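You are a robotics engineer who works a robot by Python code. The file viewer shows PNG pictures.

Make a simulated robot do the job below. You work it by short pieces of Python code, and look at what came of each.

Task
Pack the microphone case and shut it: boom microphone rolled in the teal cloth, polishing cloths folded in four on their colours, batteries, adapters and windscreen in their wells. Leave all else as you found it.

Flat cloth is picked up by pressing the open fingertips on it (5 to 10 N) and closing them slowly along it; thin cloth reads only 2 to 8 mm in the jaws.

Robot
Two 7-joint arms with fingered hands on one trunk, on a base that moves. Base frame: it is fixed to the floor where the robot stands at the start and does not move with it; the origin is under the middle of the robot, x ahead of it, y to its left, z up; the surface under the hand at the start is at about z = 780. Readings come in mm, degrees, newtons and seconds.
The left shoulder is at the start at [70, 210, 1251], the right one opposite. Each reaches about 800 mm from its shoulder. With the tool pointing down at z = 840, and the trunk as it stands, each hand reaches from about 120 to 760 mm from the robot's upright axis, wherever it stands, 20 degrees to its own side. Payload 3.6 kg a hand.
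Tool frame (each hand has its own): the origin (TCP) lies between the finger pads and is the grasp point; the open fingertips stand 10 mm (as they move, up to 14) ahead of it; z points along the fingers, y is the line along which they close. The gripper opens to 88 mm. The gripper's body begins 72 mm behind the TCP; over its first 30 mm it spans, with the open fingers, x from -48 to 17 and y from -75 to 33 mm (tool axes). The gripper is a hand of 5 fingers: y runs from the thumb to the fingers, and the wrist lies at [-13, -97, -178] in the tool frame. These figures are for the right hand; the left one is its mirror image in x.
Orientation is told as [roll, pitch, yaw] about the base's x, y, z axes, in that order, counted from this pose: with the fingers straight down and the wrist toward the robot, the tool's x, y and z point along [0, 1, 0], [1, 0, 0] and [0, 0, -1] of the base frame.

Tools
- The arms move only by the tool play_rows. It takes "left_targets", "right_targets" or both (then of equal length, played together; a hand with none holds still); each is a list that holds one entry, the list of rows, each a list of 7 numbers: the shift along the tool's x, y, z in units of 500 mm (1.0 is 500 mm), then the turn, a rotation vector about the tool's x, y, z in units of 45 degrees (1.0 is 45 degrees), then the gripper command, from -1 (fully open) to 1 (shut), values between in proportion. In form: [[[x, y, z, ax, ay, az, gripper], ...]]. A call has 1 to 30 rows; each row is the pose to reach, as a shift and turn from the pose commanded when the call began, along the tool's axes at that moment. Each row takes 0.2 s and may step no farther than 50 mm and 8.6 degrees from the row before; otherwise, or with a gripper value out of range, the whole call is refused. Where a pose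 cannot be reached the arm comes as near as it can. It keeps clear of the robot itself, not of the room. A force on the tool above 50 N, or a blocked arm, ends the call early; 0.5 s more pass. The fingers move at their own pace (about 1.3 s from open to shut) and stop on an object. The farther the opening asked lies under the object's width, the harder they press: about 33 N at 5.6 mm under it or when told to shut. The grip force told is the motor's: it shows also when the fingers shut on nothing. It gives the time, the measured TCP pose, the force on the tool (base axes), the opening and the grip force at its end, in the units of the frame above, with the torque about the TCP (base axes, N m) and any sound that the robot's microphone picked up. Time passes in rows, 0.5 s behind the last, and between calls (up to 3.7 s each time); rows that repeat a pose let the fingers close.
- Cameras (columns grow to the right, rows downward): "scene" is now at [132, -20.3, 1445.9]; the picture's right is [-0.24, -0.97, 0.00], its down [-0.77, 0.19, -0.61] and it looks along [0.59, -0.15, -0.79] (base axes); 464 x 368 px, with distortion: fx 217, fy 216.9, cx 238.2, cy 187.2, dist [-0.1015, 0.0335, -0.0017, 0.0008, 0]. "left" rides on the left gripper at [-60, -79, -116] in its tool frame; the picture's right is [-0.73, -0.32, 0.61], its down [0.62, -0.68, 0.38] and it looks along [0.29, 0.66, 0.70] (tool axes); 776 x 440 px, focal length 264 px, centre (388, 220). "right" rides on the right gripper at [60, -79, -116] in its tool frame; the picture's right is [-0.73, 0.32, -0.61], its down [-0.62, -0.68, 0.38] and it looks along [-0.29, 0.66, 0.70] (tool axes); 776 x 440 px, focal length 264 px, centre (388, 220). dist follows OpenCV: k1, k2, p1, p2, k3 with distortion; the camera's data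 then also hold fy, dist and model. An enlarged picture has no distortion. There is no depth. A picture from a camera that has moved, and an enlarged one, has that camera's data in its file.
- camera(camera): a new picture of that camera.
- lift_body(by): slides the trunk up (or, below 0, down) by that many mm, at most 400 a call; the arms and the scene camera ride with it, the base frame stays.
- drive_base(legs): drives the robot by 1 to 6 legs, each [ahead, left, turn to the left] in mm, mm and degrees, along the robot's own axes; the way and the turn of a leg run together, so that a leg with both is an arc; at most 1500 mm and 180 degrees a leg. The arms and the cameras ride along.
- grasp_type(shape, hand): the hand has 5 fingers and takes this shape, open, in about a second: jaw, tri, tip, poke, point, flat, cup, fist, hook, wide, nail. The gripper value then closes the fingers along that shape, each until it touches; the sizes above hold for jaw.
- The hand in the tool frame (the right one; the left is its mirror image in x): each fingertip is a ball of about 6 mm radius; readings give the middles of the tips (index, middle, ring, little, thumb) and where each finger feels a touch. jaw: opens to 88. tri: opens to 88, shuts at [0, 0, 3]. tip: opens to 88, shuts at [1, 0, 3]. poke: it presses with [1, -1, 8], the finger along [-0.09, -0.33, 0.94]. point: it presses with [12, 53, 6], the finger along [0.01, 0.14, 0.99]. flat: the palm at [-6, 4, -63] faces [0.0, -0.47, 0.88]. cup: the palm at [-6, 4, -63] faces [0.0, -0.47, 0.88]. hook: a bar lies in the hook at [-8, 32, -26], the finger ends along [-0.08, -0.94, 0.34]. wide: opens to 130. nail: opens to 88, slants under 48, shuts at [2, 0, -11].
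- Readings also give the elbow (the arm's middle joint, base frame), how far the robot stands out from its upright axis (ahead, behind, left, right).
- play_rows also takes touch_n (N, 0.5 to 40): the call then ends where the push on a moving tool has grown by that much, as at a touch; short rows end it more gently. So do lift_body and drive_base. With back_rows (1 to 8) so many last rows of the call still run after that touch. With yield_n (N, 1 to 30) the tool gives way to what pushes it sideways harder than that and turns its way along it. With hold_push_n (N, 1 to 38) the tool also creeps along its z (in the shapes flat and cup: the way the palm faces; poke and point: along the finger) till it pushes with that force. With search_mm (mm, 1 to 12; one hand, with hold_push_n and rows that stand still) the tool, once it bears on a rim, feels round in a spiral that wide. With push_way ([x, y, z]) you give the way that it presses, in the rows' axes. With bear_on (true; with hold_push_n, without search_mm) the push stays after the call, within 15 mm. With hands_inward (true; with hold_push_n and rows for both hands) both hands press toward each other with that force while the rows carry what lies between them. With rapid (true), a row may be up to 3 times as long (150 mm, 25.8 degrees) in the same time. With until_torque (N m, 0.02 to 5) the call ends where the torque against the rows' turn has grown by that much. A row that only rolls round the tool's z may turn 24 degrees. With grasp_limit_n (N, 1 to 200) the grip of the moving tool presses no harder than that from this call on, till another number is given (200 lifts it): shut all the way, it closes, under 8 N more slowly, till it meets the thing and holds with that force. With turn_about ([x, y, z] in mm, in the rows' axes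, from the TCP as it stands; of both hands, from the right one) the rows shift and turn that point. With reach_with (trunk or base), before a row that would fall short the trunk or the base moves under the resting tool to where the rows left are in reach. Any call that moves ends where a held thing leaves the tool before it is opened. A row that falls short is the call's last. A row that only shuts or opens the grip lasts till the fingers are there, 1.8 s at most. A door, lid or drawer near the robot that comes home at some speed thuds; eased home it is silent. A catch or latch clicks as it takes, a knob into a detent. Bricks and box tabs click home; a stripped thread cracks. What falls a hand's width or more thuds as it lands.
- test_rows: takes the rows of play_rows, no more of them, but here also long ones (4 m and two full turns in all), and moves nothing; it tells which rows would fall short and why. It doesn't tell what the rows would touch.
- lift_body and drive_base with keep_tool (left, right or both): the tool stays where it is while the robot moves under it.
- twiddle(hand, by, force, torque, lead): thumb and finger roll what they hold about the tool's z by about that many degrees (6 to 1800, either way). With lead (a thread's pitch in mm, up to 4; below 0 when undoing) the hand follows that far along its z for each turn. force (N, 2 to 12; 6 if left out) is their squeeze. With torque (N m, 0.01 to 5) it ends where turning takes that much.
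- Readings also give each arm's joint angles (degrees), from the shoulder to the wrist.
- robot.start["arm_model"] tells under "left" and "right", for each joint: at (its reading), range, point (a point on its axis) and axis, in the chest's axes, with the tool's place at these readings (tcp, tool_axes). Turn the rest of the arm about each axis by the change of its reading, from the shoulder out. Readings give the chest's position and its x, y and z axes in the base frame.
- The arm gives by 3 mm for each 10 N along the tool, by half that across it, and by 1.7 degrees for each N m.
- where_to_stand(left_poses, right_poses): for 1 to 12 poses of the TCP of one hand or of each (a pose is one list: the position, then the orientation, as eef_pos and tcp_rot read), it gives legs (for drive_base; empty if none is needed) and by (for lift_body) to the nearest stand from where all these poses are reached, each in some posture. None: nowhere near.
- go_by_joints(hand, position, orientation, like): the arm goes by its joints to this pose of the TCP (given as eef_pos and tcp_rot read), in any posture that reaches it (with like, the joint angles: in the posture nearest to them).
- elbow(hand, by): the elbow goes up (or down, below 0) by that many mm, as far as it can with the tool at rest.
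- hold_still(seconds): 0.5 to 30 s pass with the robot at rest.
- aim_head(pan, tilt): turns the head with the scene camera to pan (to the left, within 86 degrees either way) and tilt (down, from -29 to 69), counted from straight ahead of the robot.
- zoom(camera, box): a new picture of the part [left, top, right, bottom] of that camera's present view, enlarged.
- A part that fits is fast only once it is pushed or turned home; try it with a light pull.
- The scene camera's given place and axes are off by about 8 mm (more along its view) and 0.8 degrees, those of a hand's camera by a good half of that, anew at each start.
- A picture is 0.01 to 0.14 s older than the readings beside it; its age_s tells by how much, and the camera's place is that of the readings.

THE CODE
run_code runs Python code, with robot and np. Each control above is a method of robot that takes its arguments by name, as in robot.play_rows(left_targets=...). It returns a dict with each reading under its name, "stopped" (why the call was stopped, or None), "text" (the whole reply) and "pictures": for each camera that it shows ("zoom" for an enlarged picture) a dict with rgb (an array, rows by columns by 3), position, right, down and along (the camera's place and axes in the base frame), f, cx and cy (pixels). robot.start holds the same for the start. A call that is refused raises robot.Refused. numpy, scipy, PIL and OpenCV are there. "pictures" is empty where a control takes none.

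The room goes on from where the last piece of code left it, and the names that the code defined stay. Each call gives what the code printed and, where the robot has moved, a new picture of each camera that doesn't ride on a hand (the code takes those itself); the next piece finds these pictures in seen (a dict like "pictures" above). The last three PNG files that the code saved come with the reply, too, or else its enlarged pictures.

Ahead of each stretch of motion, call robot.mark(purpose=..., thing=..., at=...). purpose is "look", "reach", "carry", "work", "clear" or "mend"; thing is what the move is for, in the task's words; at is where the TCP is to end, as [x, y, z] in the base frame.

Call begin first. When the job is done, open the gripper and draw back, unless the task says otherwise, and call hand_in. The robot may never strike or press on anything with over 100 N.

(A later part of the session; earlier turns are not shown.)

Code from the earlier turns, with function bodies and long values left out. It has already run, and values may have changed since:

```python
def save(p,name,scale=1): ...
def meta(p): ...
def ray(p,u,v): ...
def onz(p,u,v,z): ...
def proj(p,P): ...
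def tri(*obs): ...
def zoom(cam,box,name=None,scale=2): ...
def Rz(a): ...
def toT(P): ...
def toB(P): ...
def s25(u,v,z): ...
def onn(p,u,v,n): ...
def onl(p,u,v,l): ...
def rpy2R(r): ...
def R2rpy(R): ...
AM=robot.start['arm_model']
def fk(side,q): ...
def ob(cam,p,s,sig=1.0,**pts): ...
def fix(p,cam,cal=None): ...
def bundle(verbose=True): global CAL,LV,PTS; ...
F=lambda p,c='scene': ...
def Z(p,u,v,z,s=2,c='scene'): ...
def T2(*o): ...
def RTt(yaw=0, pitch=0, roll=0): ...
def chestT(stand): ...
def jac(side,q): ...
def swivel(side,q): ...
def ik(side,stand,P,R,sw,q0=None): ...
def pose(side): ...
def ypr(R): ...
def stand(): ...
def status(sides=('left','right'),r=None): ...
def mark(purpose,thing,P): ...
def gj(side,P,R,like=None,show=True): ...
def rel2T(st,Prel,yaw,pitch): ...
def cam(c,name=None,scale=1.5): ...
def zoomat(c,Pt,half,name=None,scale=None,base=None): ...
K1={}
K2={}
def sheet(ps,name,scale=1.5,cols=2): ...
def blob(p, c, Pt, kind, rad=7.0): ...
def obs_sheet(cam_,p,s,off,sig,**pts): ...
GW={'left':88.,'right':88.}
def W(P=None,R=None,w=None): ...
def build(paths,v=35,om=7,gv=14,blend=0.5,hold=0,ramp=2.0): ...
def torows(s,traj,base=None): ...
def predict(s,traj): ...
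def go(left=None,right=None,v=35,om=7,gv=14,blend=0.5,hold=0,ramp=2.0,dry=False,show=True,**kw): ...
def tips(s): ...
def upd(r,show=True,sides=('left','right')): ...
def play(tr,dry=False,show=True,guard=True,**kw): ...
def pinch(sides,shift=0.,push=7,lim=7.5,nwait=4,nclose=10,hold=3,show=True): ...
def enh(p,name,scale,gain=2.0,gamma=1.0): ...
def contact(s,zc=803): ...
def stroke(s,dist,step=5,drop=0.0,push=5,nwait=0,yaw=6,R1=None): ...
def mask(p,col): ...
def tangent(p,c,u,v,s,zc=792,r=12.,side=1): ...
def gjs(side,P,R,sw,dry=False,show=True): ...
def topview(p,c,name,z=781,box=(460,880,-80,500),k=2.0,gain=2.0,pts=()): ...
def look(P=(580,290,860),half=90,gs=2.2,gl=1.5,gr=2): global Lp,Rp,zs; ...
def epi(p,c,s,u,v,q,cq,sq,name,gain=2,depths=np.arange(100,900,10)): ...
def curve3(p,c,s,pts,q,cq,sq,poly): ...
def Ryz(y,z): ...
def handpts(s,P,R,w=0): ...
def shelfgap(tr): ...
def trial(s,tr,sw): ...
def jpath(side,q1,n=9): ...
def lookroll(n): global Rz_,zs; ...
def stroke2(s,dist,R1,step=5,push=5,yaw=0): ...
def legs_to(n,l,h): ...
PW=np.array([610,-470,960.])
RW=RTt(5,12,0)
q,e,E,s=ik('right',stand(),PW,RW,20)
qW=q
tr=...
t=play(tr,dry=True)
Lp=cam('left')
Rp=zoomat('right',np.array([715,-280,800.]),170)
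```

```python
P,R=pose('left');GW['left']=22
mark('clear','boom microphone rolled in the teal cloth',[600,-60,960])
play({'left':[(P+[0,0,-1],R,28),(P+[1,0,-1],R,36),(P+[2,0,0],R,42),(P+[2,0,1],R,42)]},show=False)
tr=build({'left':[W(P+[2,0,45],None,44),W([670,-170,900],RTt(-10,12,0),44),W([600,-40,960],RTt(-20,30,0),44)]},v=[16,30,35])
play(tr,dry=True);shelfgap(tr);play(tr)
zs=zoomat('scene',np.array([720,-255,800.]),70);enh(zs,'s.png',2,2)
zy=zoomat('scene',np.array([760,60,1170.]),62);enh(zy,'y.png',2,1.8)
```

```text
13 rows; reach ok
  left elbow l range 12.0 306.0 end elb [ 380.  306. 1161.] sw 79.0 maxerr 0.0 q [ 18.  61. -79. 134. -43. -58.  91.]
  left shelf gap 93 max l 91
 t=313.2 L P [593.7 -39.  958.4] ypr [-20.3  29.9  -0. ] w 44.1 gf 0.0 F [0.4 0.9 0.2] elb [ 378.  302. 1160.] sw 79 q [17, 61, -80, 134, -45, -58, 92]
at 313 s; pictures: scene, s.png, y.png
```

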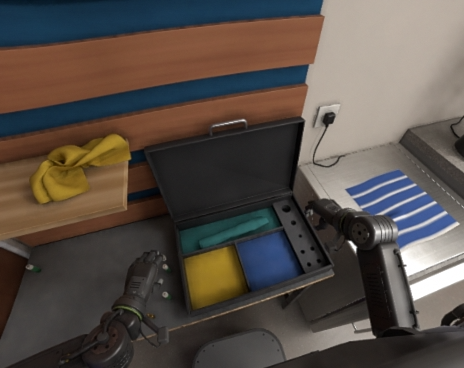

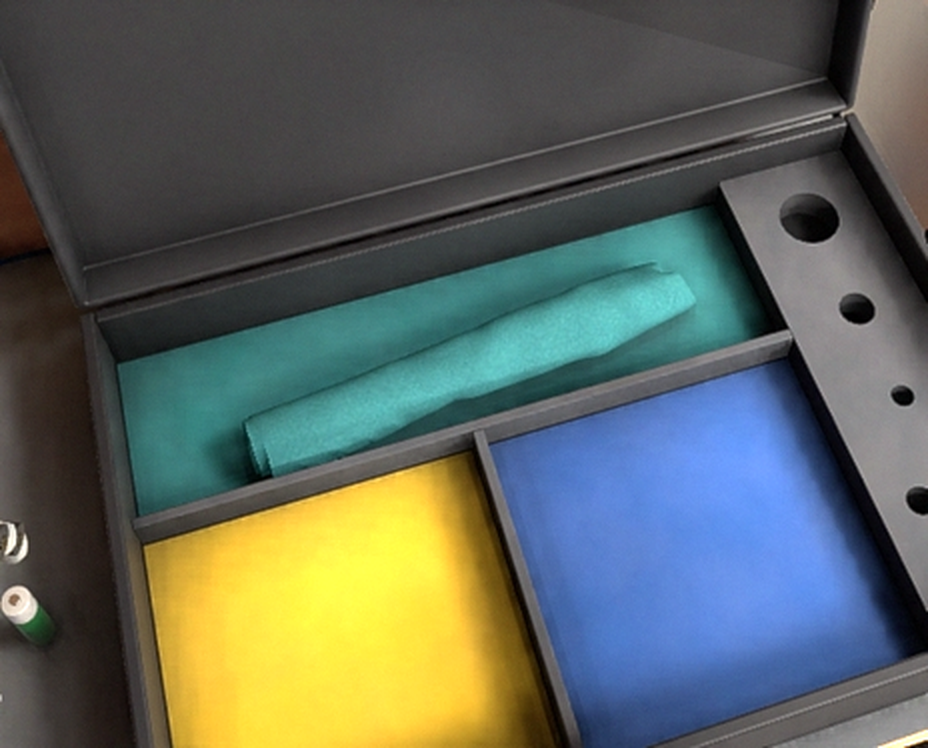

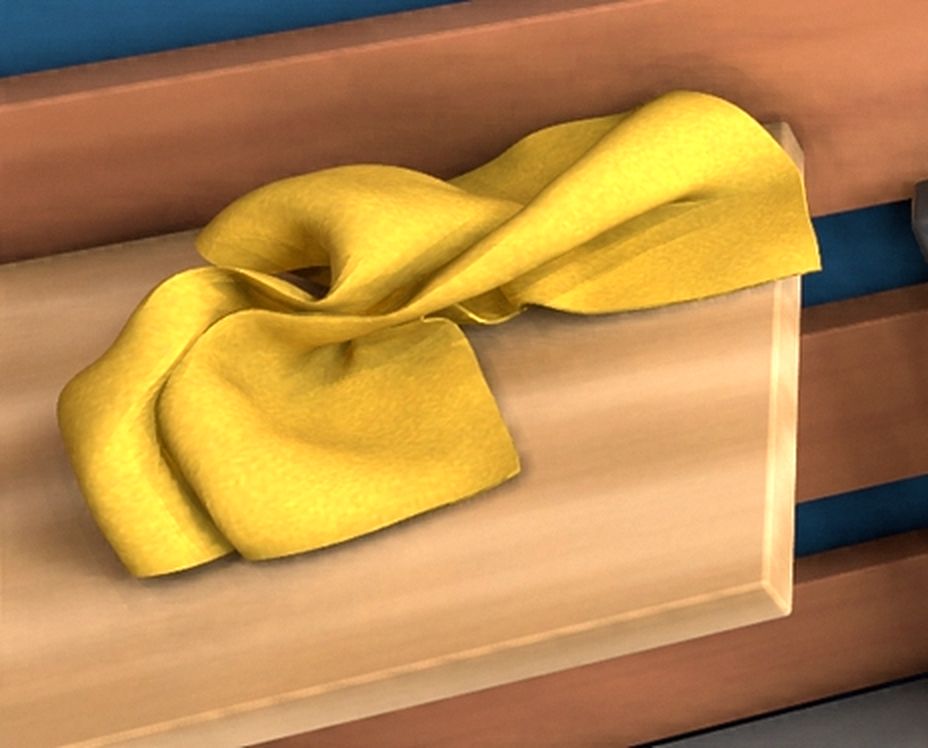

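```python
enh(K1['yellow'],'a.png',2,1.8);enh(K2['yellow'],'b.png',2,1.8)
print(toT(K1['yellow']['position']),toT(K2['yellow']['position']),toT(zy['position']))
zy2=zoomat('scene',np.array([775,20,1160.]),39);enh(zy2,'c.png',2,1.8)
```

```text
[ 129.9   22.5 1496.5] [ 362.1   48.  1496.3] [ 357.9 -178.4 1520.4]
at 313 s; pictures: a.png, b.png, c.png
```

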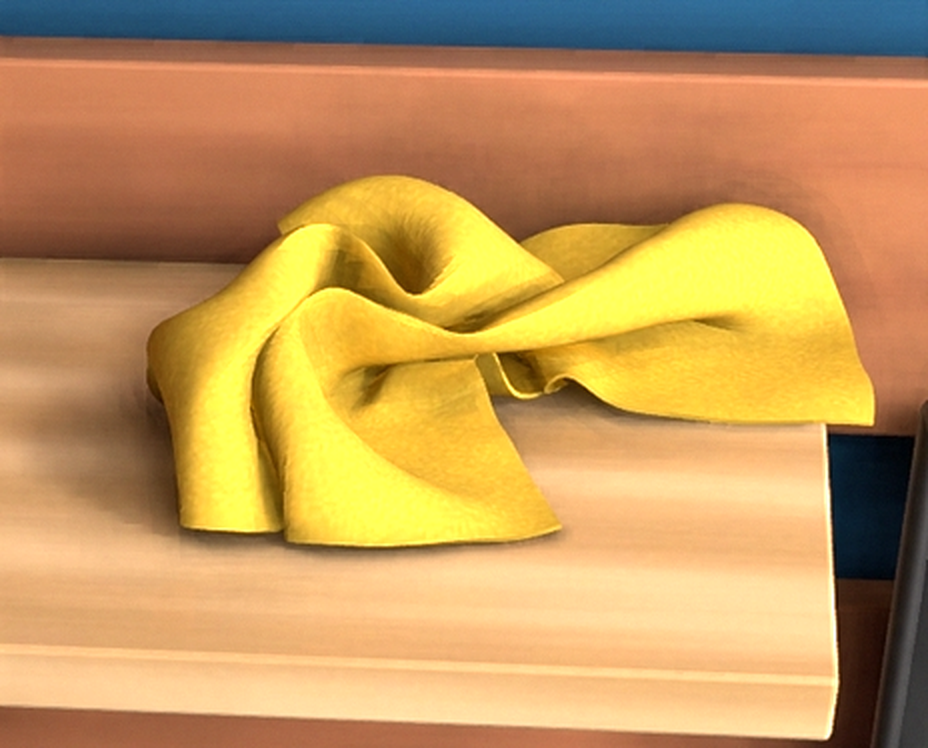

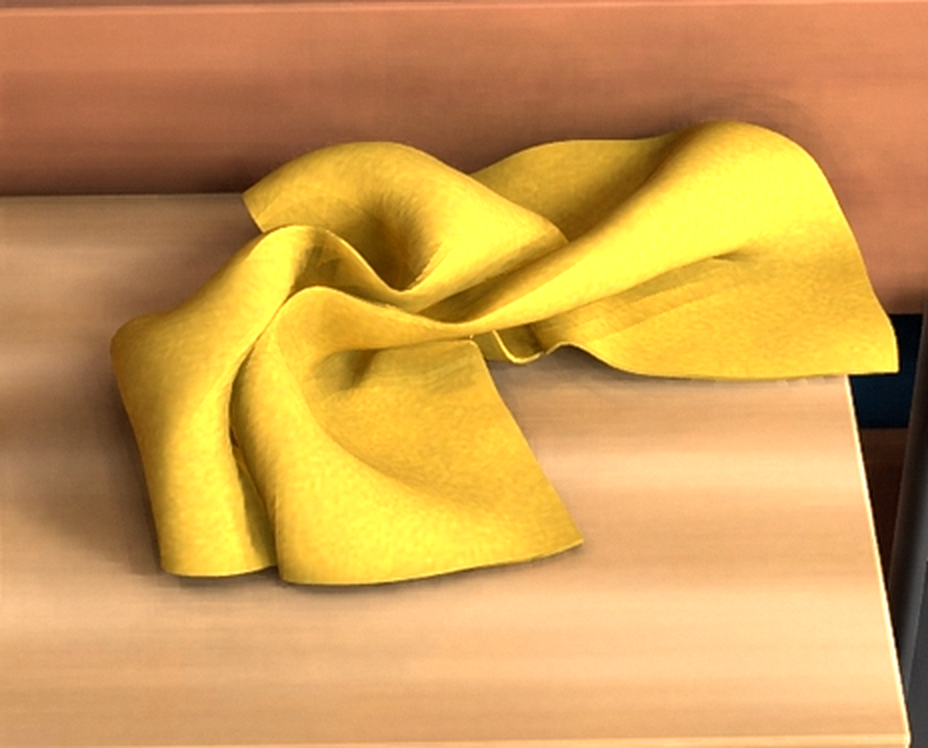

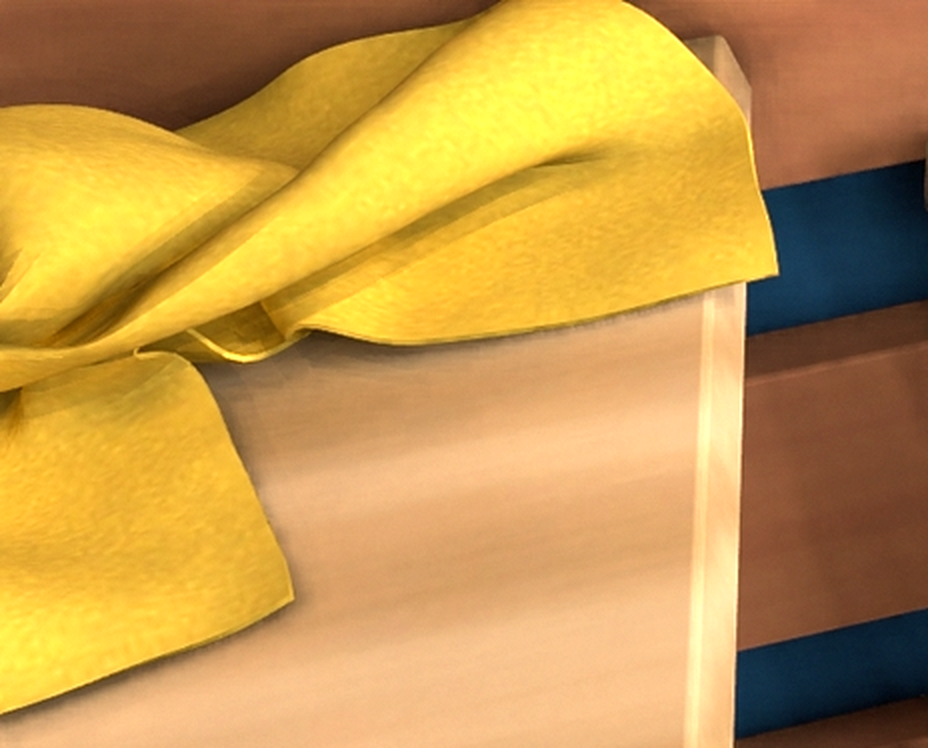

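```python
a,b=K1['yellow'],K2['yellow']
for nm,o in {'cornerR':((874,425),(898,372),(821,270)),'cornerF':((562,527),(583,543),(520,471)),'e1':((476,358),(474,343),(455,321)),'e2':((530,398),(522,362),(488,323)),'e3':((560,378),(565,345),(527,305)),
             'f1':((286,541),(283,581),(245,559)),'edgeRk':((872,385),(890,320),(808,215))}.items():
    X,e=T2((a,'scene',2,*o[0]),(b,'scene',2,*o[1]),(zy,'scene',2,*o[2]));print(nm,X.round(1),e)
print('shelf corner',T2((a,'scene',2,836,682),(b,'scene',2,908,745),(zy,'scene',2,768,582)))
print('cloth meets end',T2((a,'scene',2,826,425),(b,'scene',2,847,377),(zy,'scene',2,777,279)))
print(curve3(zy,'scene',2,[(808,215),(800,175),(770,130),(730,100),(690,91)],b,'scene',2,[(898,372),(890,320),(860,250),(835,195),(810,155),(775,130),(730,122),(690,130)]).round(1))
```

```text
cornerR [ 785.1  -39.8 1160.6] [1.1, 0.3, 1.2]
cornerF [ 717.8   45.4 1163.9] [0.8, 0.4, 1.2]
e1 [ 786.7   72.3 1171.9] [2.4, 0.7, 1.9]
e2 [ 781.    59.3 1168.7] [2.9, 0.6, 2.4]
e3 [ 786.4   49.1 1170.1] [0.7, 0.6, 0.7]
f1 [ 707.   117.9 1163.4] [0.9, 0.7, 1.3]
edgeRk [ 804.8  -39.  1164.6] [3.1, 1.8, 4.9]
shelf corner (array([ 655.9,  -26.3, 1159.6]), [0.5, 1.1, 1.6])
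cloth meets end (array([ 783.5,  -26. , 1161.2]), [1.2, 0.6, 1.9])
[[ 808.1  -37.  1167.9    0. ]
 [ 831.6  -33.8 1167.7    0.2]
 [ 849.4  -26.4 1175.8    0. ]
 [ 861.7  -15.1 1182.6    0.1]
 [ 874.1   -0.  1180.7    0.5]]
at 313 s; pictures: none, as the robot has not moved
```

```python
def scan(st,poses,sws=(10,30,50)):
    out=[]
    for side,P,R in poses:
        best=None
        for sw in sws:
            q,e,E,s=ik(side,st,P,R,sw);rg=np.array(AM[side]['range']);m=np.minimum(q-rg[:,0],rg[:,1]-q)[[0,1,3,5]].min()
            sc=m-e*5-(max(0,E[1]-400) if side=='left' else 0)
            if best is None or sc>best[0]: best=(sc,q,e,E,s)
        wr=handpts(side,np.array(P,float),R)[1];d=np.hypot(wr[0]-st[0],wr[1]-st[1])
        out.append((side[0],round(best[0]),round(d),round(best[4])))
    return out
poses=[]
for l,z,pt in((200,1030,55),(340,905,35),(220,800,20)):
    poses+=[('right',[700,l,z],RTt(60,pt,0)),('left',[465,l,z],RTt(25,pt,0))]
poses+=[('right',[468,220,792],RTt(35,35,0)),('left',[468,325,792],RTt(-15,35,0))]
for st in [(150,30,20,1330),(120,30,25,1330),(150,-20,30,1330),(150,-60,40,1330),(100,40,15,1300),(180,-80,45,1330)]:
    print(st,scan(st,poses))
```

```text
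(150, 30, 20, 1330) [('r', 49, 461, 45), ('l', 4, 160, 10), ('r', 25, 493, 50), ('l', 29, 285, 30), ('r', 33, 488, 50), ('l', 25, 220, 10), ('r', 31, 192, 10), ('l', 49, 383, 50)]
(120, 30, 25, 1330) [('r', 54, 491, 50), ('l', 13, 184, 10), ('r', 29, 521, 50), ('l', 34, 301, 30), ('r', 36, 518, 50), ('l', 29, 244, 10), ('r', 32, 220, 10), ('l', 50, 396, 50)]
(150, -20, 30, 1330) [('r', 49, 462, 50), ('l', 20, 194, 10), ('r', 29, 510, 50), ('l', 35, 329, 50), ('r', 37, 496, 50), ('l', 38, 254, 10), ('r', 26, 217, 10), ('l', 49, 430, 50)]
(150, -60, 40, 1330) [('r', 46, 467, 50), ('l', 24, 226, 30), ('r', 35, 526, 50), ('l', 43, 365, 50), ('r', 42, 506, 50), ('l', 39, 285, 30), ('r', 22, 242, 10), ('l', 45, 468, 50)]
(100, 40, 15, 1300) [('r', 48, 511, 50), ('l', 7, 197, 10), ('r', 13, 538, 50), ('l', 25, 305, 30), ('r', 21, 537, 50), ('l', 22, 256, 10), ('r', 32, 236, 30), ('l', 51, 396, 50)]
(180, -80, 45, 1330) [('r', 40, 442, 30), ('l', 22, 228, 30), ('r', 39, 510, 50), ('l', 44, 373, 50), ('r', 46, 483, 50), ('l', 44, 285, 30), ('r', 15, 236, 10), ('l', 40, 479, 50)]
at 313 s; pictures: none, as the robot has not moved
```

```python
RY=RTt(60,45,0);GY=np.array([797,-31,1164.])
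for dz in (0,70):
  st=stand();st=(*st[:3],st[3]+dz)
  for sw in (20,45,70):
    q,e,E,s=ik('right',st,GY,RY,sw);print(dz,sw,round(e,1),q.round(),E.round())
pre=GY+[-28,-48,4]
tr=build({'right':[W([660,-330,1060],RTt(28,35,0),40),W([730,-150,1160],RTt(55,45,0),44),W(pre,RY,44)]},v=[38,38,25])
play(tr,dry=True);print(predict('right',tr['right'])[::2].round())
```

```text
0 20 0.0 [ 37.  -1. -34.  90.  56. -44. -29.] [ 493. -357. 1097.]
0 45 0.0 [ 49.  12. -53.  90.  61. -29. -13.] [ 527. -418. 1140.]
0 70 0.0 [ 65.  19. -76.  90.  52. -13.  15.] [ 557. -454. 1208.]
70 20 0.0 [ 33.   0. -36.  83.  64. -37. -42.] [ 472. -360. 1150.]
70 45 0.0 [ 44.  12. -56.  83.  71. -21. -29.] [ 509. -415. 1188.]
70 70 0.0 [ 60.  18. -79.  83.  58.  -5.   3.] [ 545. -445. 1248.]
16 rows; reach ok
  right elbow l range -426.0 -342.0 end elb [ 453. -342. 1068.] sw 6.0 maxerr 0.0 q [ 28.  -4. -21. 102.  53. -58. -34.]
[[ 208. -426. 1034.   21.    0.  -20.   10.   19.  129.   32.  -65.  -18.]
 [ 212. -424. 1032.   19.    0.  -19.   10.   15.  133.   38.  -61.  -21.]
 [ 230. -423. 1028.   16.    0.  -16.   11.    9.  134.   43.  -57.  -26.]
 [ 272. -420. 1023.   12.    0.   -8.   10.    1.  133.   46.  -58.  -28.]
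 [ 329. -408. 1023.   10.    0.    3.    8.   -7.  128.   48.  -60.  -27.]
 [ 386. -389. 1035.    8.    0.   14.    5.  -13.  121.   52.  -61.  -29.]
 [ 425. -365. 1050.    7.    0.   21.    0.  -18.  111.   53.  -60.  -32.]
 [ 449. -345. 1065.    6.    0.   27.   -3.  -20.  103.   53.  -59.  -34.]]
at 313 s; pictures: scene
```

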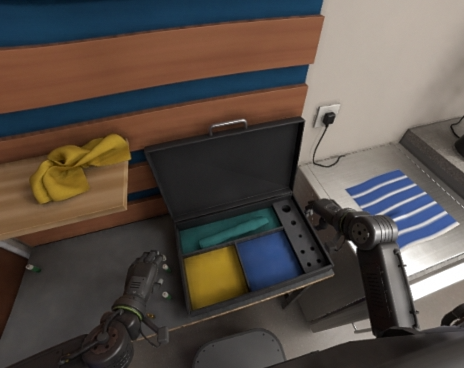

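```python
mark('reach','yellow polishing cloth',GY)
play(tr)
Rp=zoomat('right',GY+[0,0,0],150);enh(Rp,'r.png',1.5,1.3)
zs=zoomat('scene',GY+[-10,-10,0],39);enh(zs,'s.png',2,1.8)
print(tips('right').round())
```

```text
t=316.8 R P [ 770.   -78.6 1168.8] ypr [59.6 44.8  0.3] w 42.8 gf 0.0 F [-0.2  0.3 -0.3] elb [ 482. -424. 1094.] sw 31 q [37, 12, -38, 102, 59, -42, -19]
[[ 778.  -57. 1186.]
 [ 790.  -64. 1186.]
 [ 799.  -73. 1188.]
 [ 809.  -84. 1197.]
 [ 760.  -94. 1148.]]
at 317 s; pictures: scene, r.png, s.png
```

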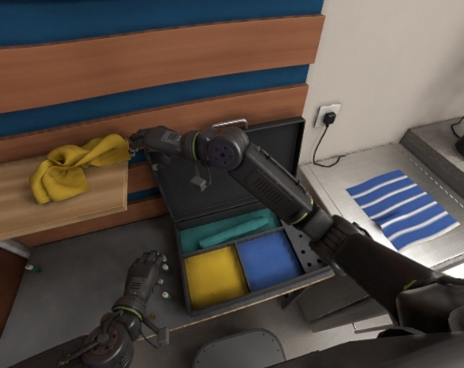

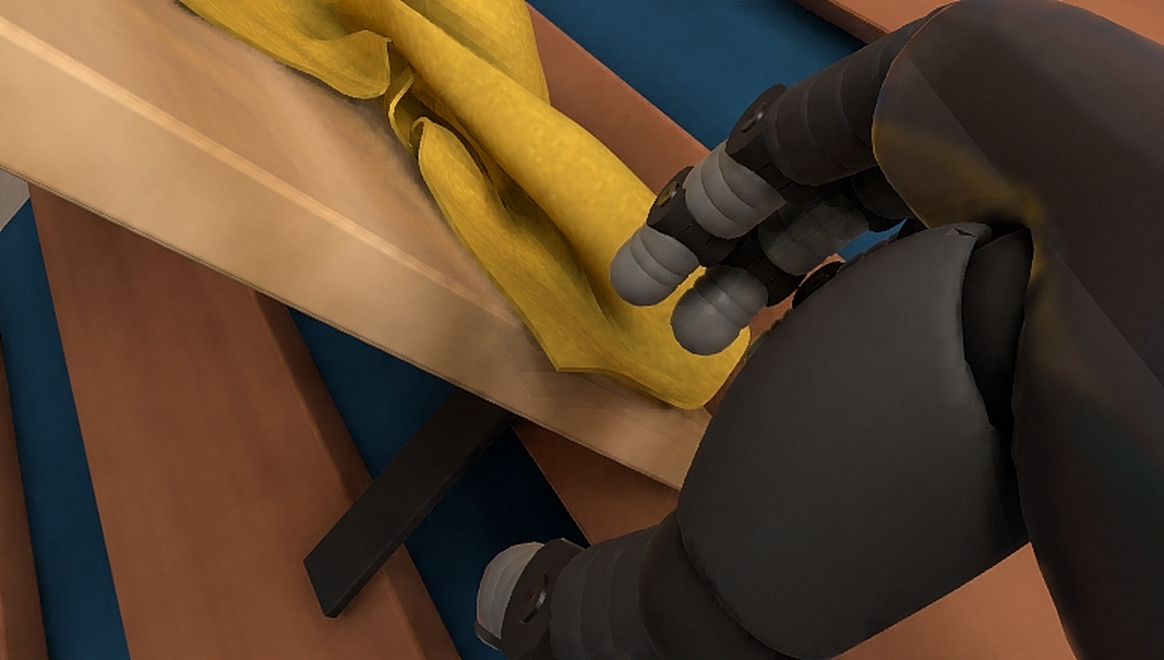

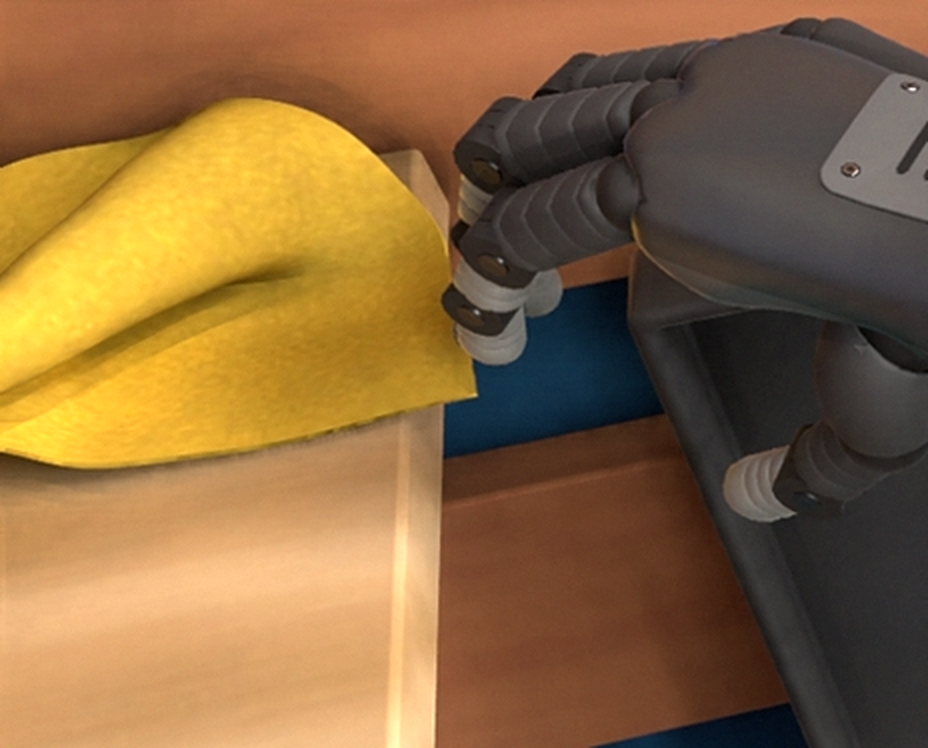

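```python
print(T2((zs,'scene',2,477,396),(Rp,'right',1.5,558,371)))
print(T2((zs,'scene',2,408,409),(Rp,'right',1.5,527,325)))
print(Z(Rp,200,125,1158.5,1.5,'right'),Z(Rp,490,302,1158.5,1.5,'right'),Z(zs,400,500,1158.5),Z(zs,390,700,1158.5))
print('lid corner',Z(zs,634,328,1135),Z(zs,633,262,1131))
```

```text
(array([ 792.7,  -37.1, 1156.2]), [0.5, 0.5])
(array([ 791.3,  -23.8, 1157.4]), [0.3, 0.3])
[ 714.5  -22.7 1158.5] [ 777.6  -26.4 1158.5] [ 762.8  -23.5 1158.5] [ 709.3  -23.4 1158.5]
lid corner [ 829.9  -62.4 1135. ] [ 858.6  -61.5 1131. ]
at 317 s; pictures: none, as the robot has not moved
```

```python
print(T2((zs,'scene',2,493,337),(Rp,'right',1.5,642,272)),tips('right')[0].round(1))
print(T2((zs,'scene',2,752,487),(Rp,'right',1.5,515,585)),tips('right')[4].round(1))
for i in (0,1,4): print(proj(fix(zs,'scene'),toB(tips('right')[i]))*2,proj(fix(Rp,'right'),toB(tips('right')[i]))*1.5)
```

```text
(array([ 776.7,  -51. , 1183.2]), [0.6, 0.6]) [ 777.9  -57.  1186.5]
(array([ 762.3,  -87.1, 1142.2]), [0.5, 0.5]) [ 760.3  -94.2 1147.7]
[518.9 311.8] [672.9 278.6]
[555.9 269.6] [726.3 331.1]
[778.2 469.9] [558.8 591. ]
at 317 s; pictures: none, as the robot has not moved
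```

```python
GY=np.array([801.5,-30,1163.5])
go(right=[W(GY,RY,40)],v=12,show=False)
P,R=pose('right')
play({'right':[(P,R,28),(P,R,16),(P,R,0),(P,R,0),(P,R,0)]},grasp_limit_n=10)
print(tips('right').round(1))
Rp=zoomat('right',GY+[0,0,0],110);enh(Rp,'r.png',1.5,1.3)
zs=zoomat('scene',GY+[-10,-10,0],39);enh(zs,'s.png',2,1.8)
```

```text
extra {'left_mean force': [0.09, -0.02, -0.21], 'right_mean force': [-0.01, -0.29, 1.94]}
 t=321.8 R P [ 800.1  -31.1 1165.9] ypr [60.6 45.7 -0.4] w 0.0 gf 4.8 F [ 0.9 -1.8  6.8] elb [ 518. -403. 1124.] sw 38 q [46, 8, -47, 90, 61, -33, -19]
   touch right [None, None, None, None, [1.9, -6.7, 4.8]]
[[ 796.2  -25.9 1164.3]
 [ 809.   -32.6 1165.3]
 [ 819.5  -43.3 1164.7]
 [ 827.1  -54.7 1172.1]
 [ 798.8  -36.4 1157.5]]
at 322 s; pictures: scene, r.png, s.png
```

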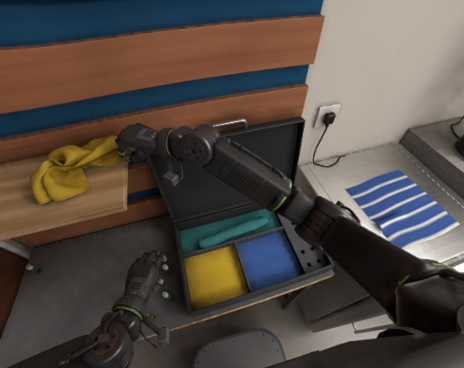

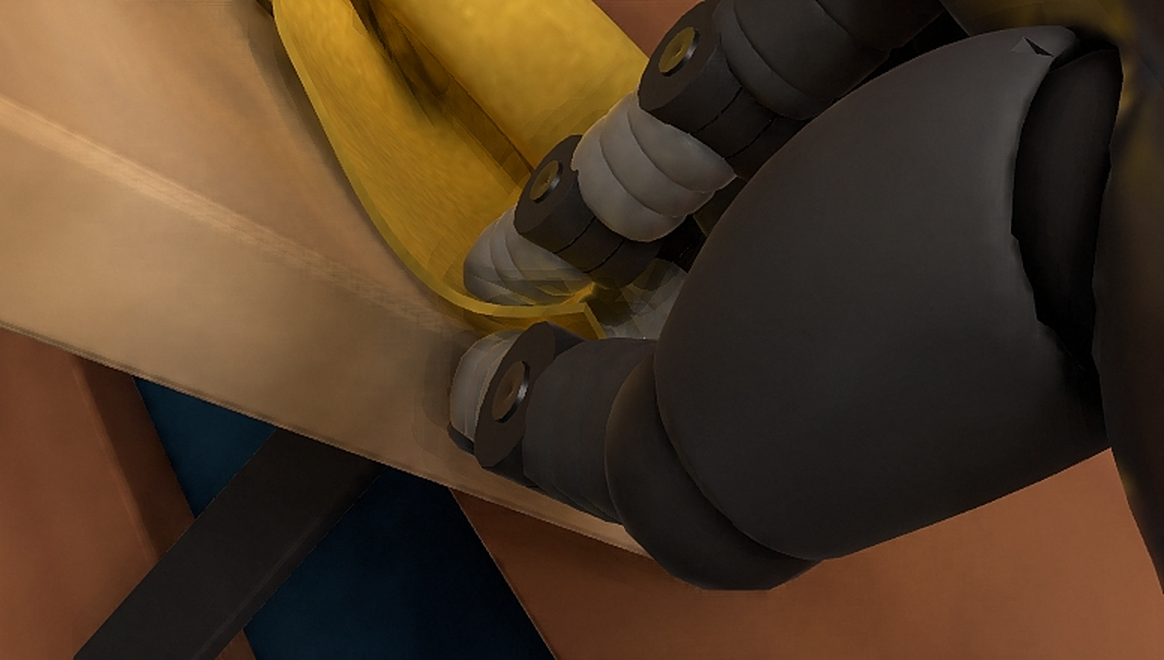

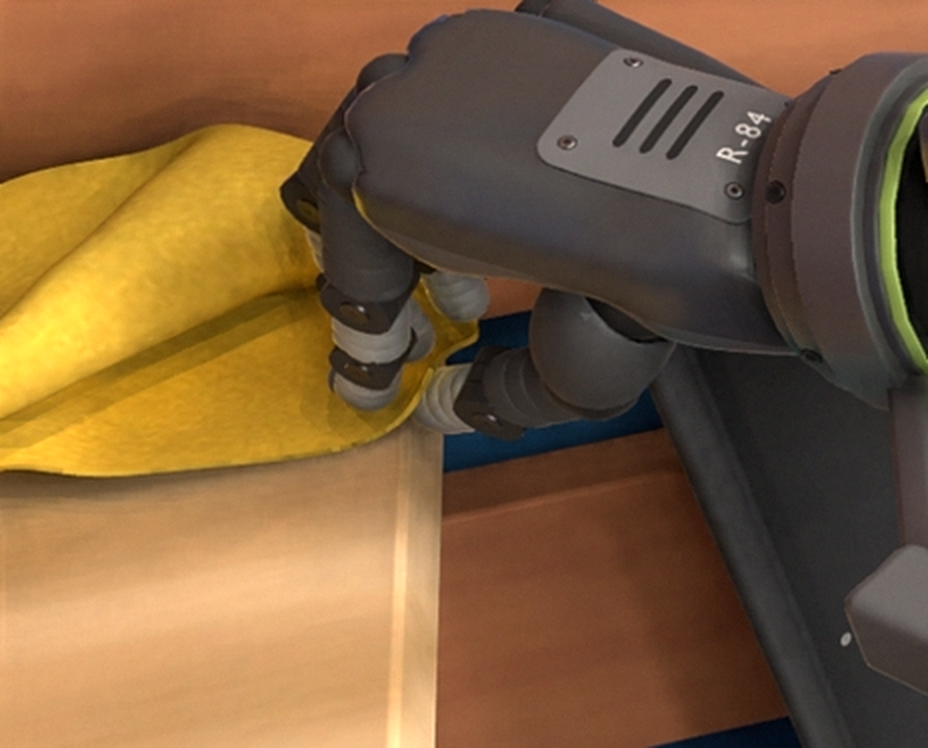

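```python
P,R=pose('right')
mark('carry','yellow polishing cloth',[560,-100,1260])
go(right=[W(P+[0,-1,5]),W(P+[-3,-5,22])],v=[3,7],hold=2)
print(tips('right').round(1))
Rp=zoomat('right',pose('right')[0],110);enh(Rp,'r.png',1.5,1.3)
zs=zoomat('scene',GY+[-10,0,10],39);enh(zs,'s.png',2,1.8)
```

```text
extra {'left_mean force': [0.07, 0.3, -0.15], 'right_mean force': [0.41, -0.28, 0.05]}
 t=323.9 R P [ 796.8  -34.9 1186.1] ypr [60.5 45.4 -0.3] w 0.0 gf 4.7 F [0.4 0.3 0. ] elb [ 523. -408. 1129.] sw 38 q [47, 9, -46, 92, 59, -36, -16]
[[ 793.1  -32.6 1182.9]
 [ 805.5  -38.4 1183.7]
 [ 816.2  -47.1 1184.9]
 [ 823.9  -58.5 1192.3]
 [ 795.3  -40.1 1176.3]]
at 324 s; pictures: scene, r.png, s.png
```

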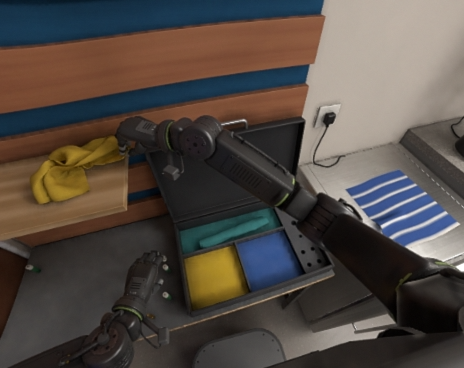

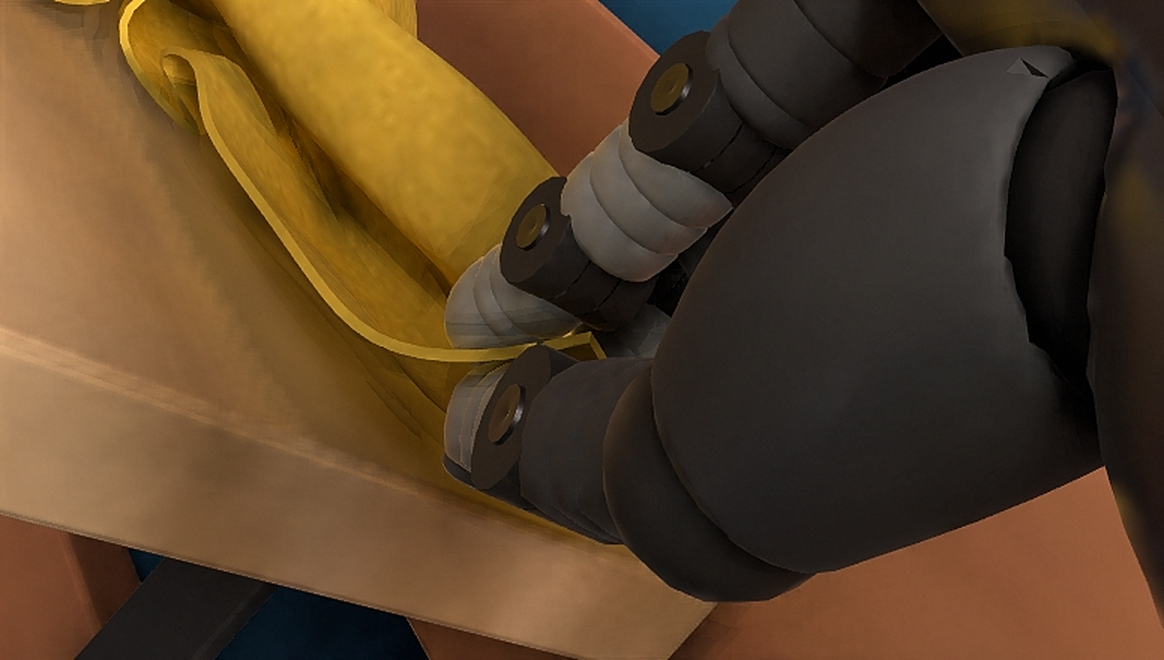

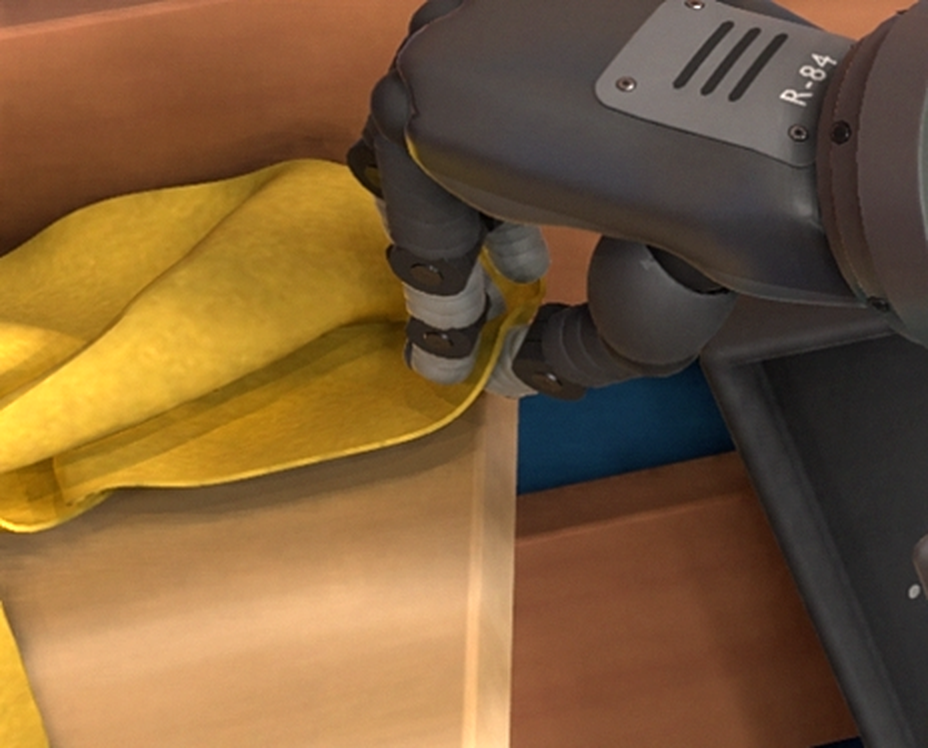

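```python
tr=build({'right':[W([775,-10,1300],RTt(55,58,0)),W([745,10,1440],RTt(50,75,0)),W([715,-10,1515],RTt(45,82,0)),W([650,-130,1490],RTt(35,80,0)),W([635,-215,1300],RTt(25,66,0))]},v=[26,30,28,28,30],ramp=3,blend=1.0)
play(tr,dry=True);o=predict('right',tr['right']);print(o[::4].round())
```

```text
28 rows; right hand would fall short: row 21, 22, 23, 24, 25, 26, 27, 28 (row 21: joint 4 at its end (1 is at the shoulder); short by 10.0 mm and 1.0 degrees; the last pose is in reach with the trunk moved by -250.0 mm; with reach_with the robot looks for a place from which the rows are in reach)
R: row 21, 22, 23, 24, 25, 26, 27, 28 (row 21: joint 4 at its end (1 is at the shoulder); short by 10.0 mm and 1.0 degrees; the last pose is in reach with the trunk moved by -250.0 mm; with reach_with the robot looks for a place from which the rows are in reach)
  right elbow l range -403.0 -255.0 end elb [ 323. -341. 1022.] sw -3.0 maxerr 62.8 q [  1.  -3. -14. 142.  32. -37. -22.]
[[ 522. -403. 1132.   37.    0.   47.    9.  -46.   93.   58.  -36.  -14.]
 [ 522. -373. 1129.   30.    0.   46.    3.  -41.  100.   43.  -38.   -3.]
 [ 526. -317. 1139.   20.    0.   47.   -8.  -35.  105.   27.  -40.    5.]
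 [ 527. -262. 1164.   13.    0.   50.  -19.  -31.  110.   13.  -43.    9.]
 [ 520. -267. 1151.   10.    0.   47.  -18.  -28.  127.    6.  -58.   10.]
 [ 499. -307. 1111.    9.   17.   39.  -11.  -26.  142.    6.  -67.    9.]
 [ 398. -359. 1040.    5.   59.   16.   -0.  -20.  142.   18.  -46.   -2.]]
at 324 s; pictures: scene
```

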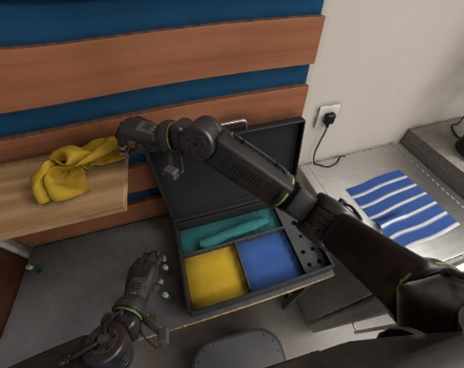

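```python
tr=build({'right':[W([775,-10,1300],RTt(55,58,0)),W([748,10,1440],RTt(50,75,0)),W([715,-30,1525],RTt(42,85,0))]},v=[24,28,22],ramp=3,blend=1.0)
t=play(tr,dry=True)
if 'short' not in t['text']:
    play(tr)
    Sp=cam('scene');enh(Sp,'s.png',2.5,1.6)
    Rp=cam('right');enh(Rp,'r.png',1.5,1.4)
    Lp=cam('left');enh(Lp,'l.png',1.5,1.4)
```

```text
18 rows; reach ok
  right elbow l range -403.0 -247.0 end elb [ 526. -247. 1173.] sw 9.0 maxerr 0.0 q [ 51. -23. -28. 113.   6. -44.   9.]
 t=328.0 R P [ 715.8  -29.4 1524.3] ypr [41.9 84.9 -0. ] w 0.0 gf 4.5 F [-0.6  0.1  0.2] elb [ 579. -361. 1229.] sw 44 q [68, 0, -45, 113, -6, -44, 51]
at 330 s; pictures: scene, s.png, r.png, l.png
```

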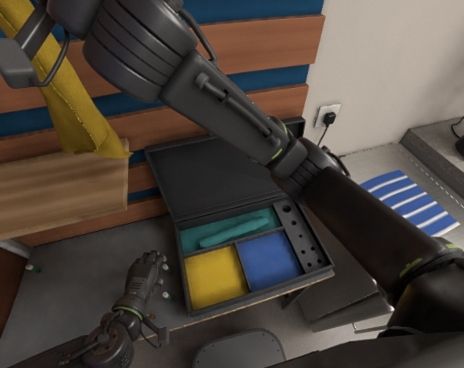

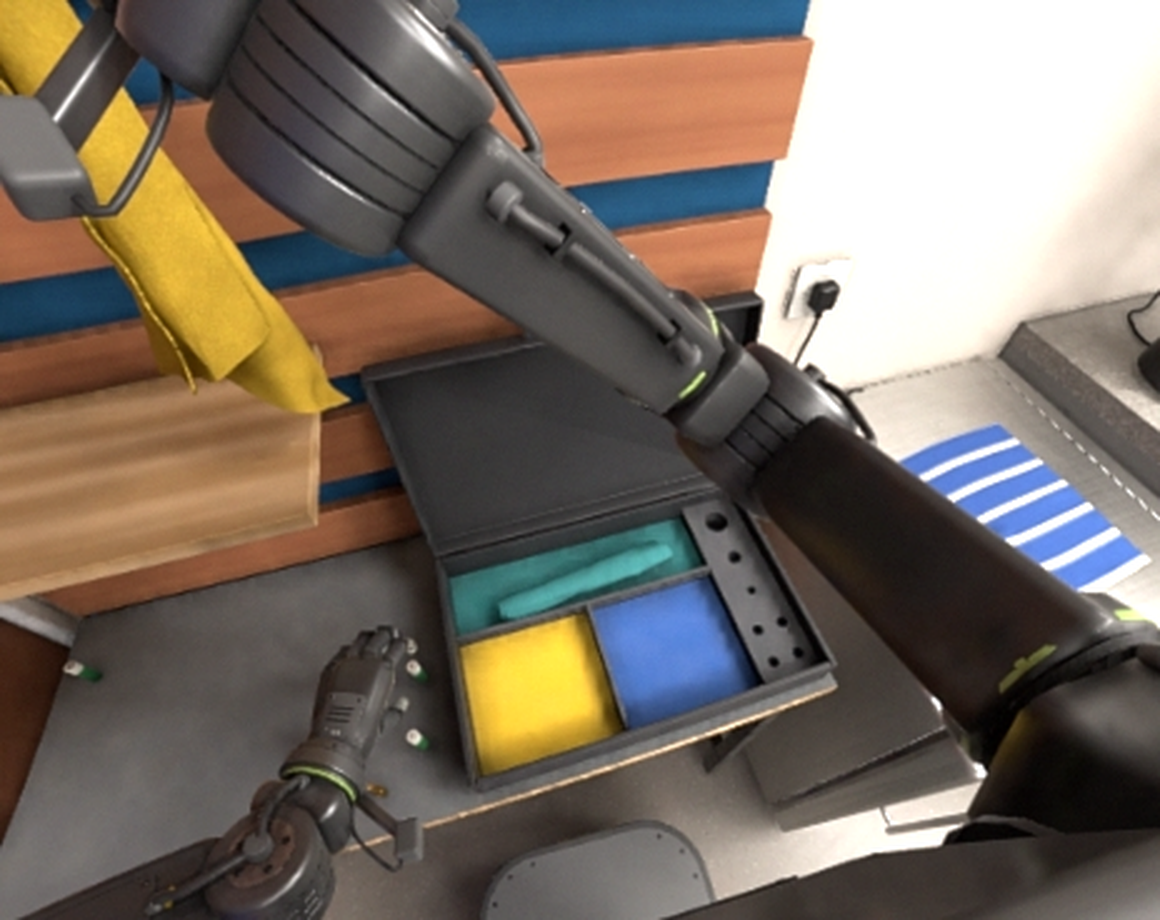

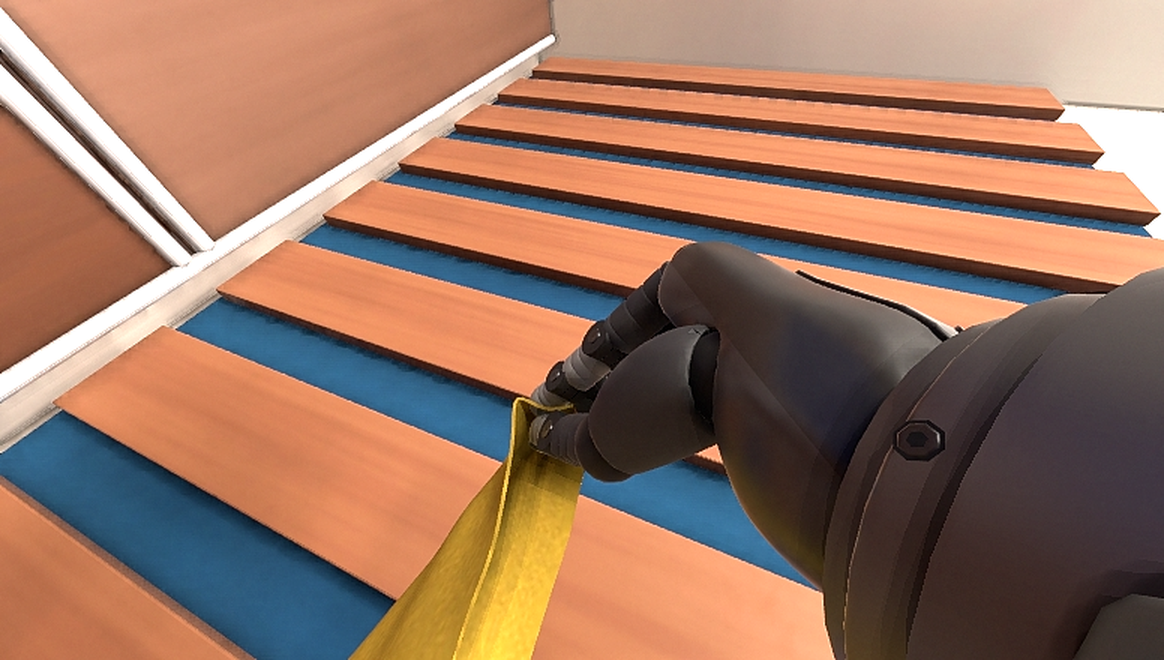

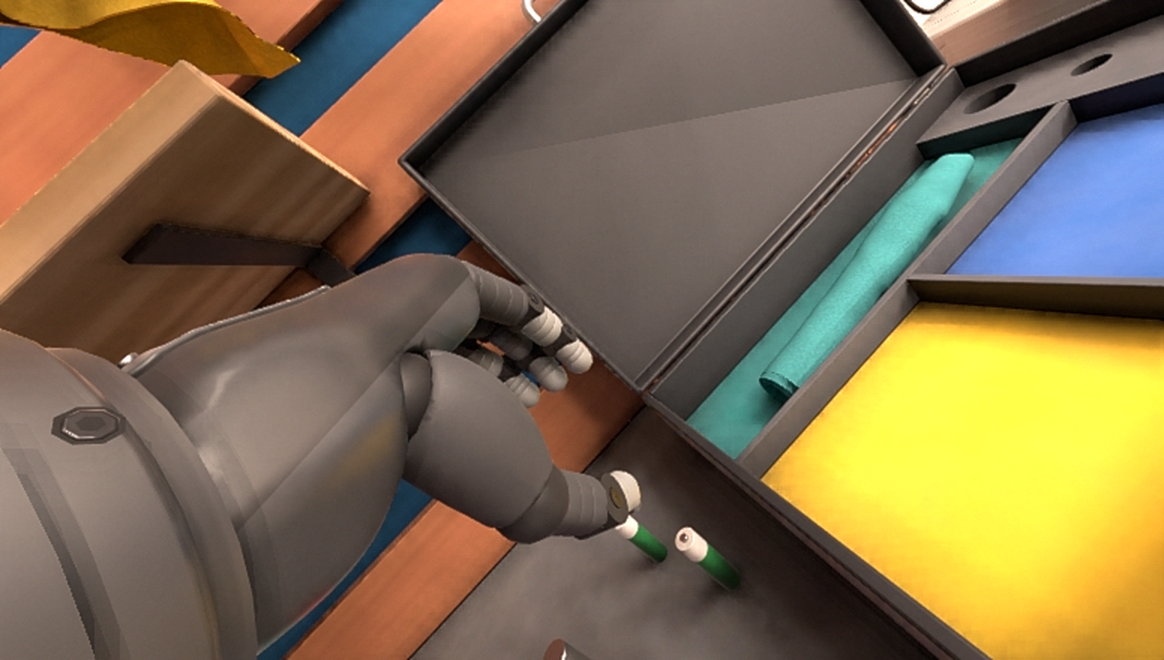

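```python
upd(robot.drive_base(legs=[legs_to(130,-50,35)]));print(stand())
tr=build({'right':[W([545,200,1400],RTt(66,72,0)),W([565,160,1240],RTt(60,55,0))]},v=[24,24],ramp=4,blend=1.0)
t=play(tr,dry=True)
for sw in (20,40):
    q,e,E,s=ik('left',stand(),[470,240,990],RTt(0,50,0),sw);print(q.round(),round(e,1),E.round())
```

```text
t=336.8 L P [349.  264.7 957.5] ypr [17.9 29.9 -0.1] w 44.1 gf 0.0 F [ 0.1 -0.4 -0.2] elb [ -31.  402. 1160.] sw 79 q [17, 61, -80, 134, -45, -58, 92]
 t=336.8 R P [ 437.1  347.4 1524.6] ypr [81.  85.  -0.7] w 0.0 gf 5.0 F [-0.9  0.8 -1.5] elb [ 538.    5. 1228.] sw 44 q [68, 0, -45, 113, -6, -44, 51]
(np.float64(130.88714867100575), np.float64(-47.651383115016095), 35.0, 1324.7)
21 rows; right hand would fall short: row 17, 18, 19, 20, 21 (row 17: joint 4 at its end (1 is at the shoulder); short by 11.0 mm and 1.0 degrees; the last pose is in reach with the trunk moved by 50.0 mm; with reach_with the robot looks for a place from which the rows are in reach)
R: row 17, 18, 19, 20, 21 (row 17: joint 4 at its end (1 is at the shoulder); short by 11.0 mm and 1.0 degrees; the last pose is in reach with the trunk moved by 50.0 mm; with reach_with the robot looks for a place from which the rows are in reach)
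  right elbow l range -270.0 1.0 end elb [ 516. -270. 1116.] sw 49.0 maxerr 7.9 q [ 24.  42. -34. 143.  -2. -51.  48.]
[-13.  19. -23. 115.  51. -10. -38.] 0.0 [ -19.  214. 1033.]
[ -4.  34. -39. 115. -52. -10.  75.] 0.0 [ -17.  293. 1058.]
at 337 s; pictures: scene
```

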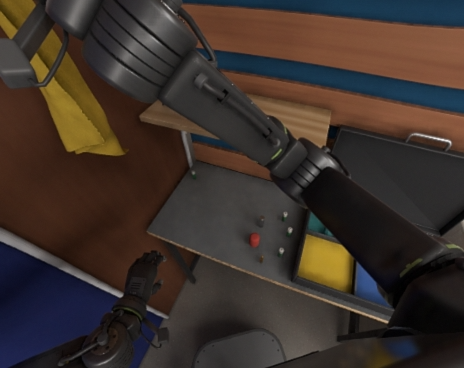

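```python
tr=build({'right':[W([535,275,1400],RTt(70,72,0)),W([565,235,1235],RTt(62,55,0))]},v=[24,22],ramp=4,blend=1.0)
t=play(tr,dry=True)
if 'short' not in t['text']:
    play(tr)
    zs=zoomat('scene',np.array([565,240,1020.]),75);enh(zs,'s.png',2,1.8)
    Lp=cam('left');enh(Lp,'l.png',1.5,1.4)
    Rp=cam('right');enh(Rp,'r.png',1.5,1.4)
```

```text
20 rows; reach ok
  right elbow l range -200.0 1.0 end elb [ 537. -200. 1119.] sw 48.0 maxerr 0.0 q [ 36.  32. -47. 133.  -6. -53.  51.]
 t=346.4 R P [ 567.7  234.4 1234.7] ypr [62.  54.9 -0.1] w 0.0 gf 4.8 F [-0.3 -0.  -0.3] elb [ 535. -202. 1116.] sw 47 q [36, 32, -46, 132, -7, -53, 50]
at 347 s; pictures: scene, s.png, l.png, r.png
```

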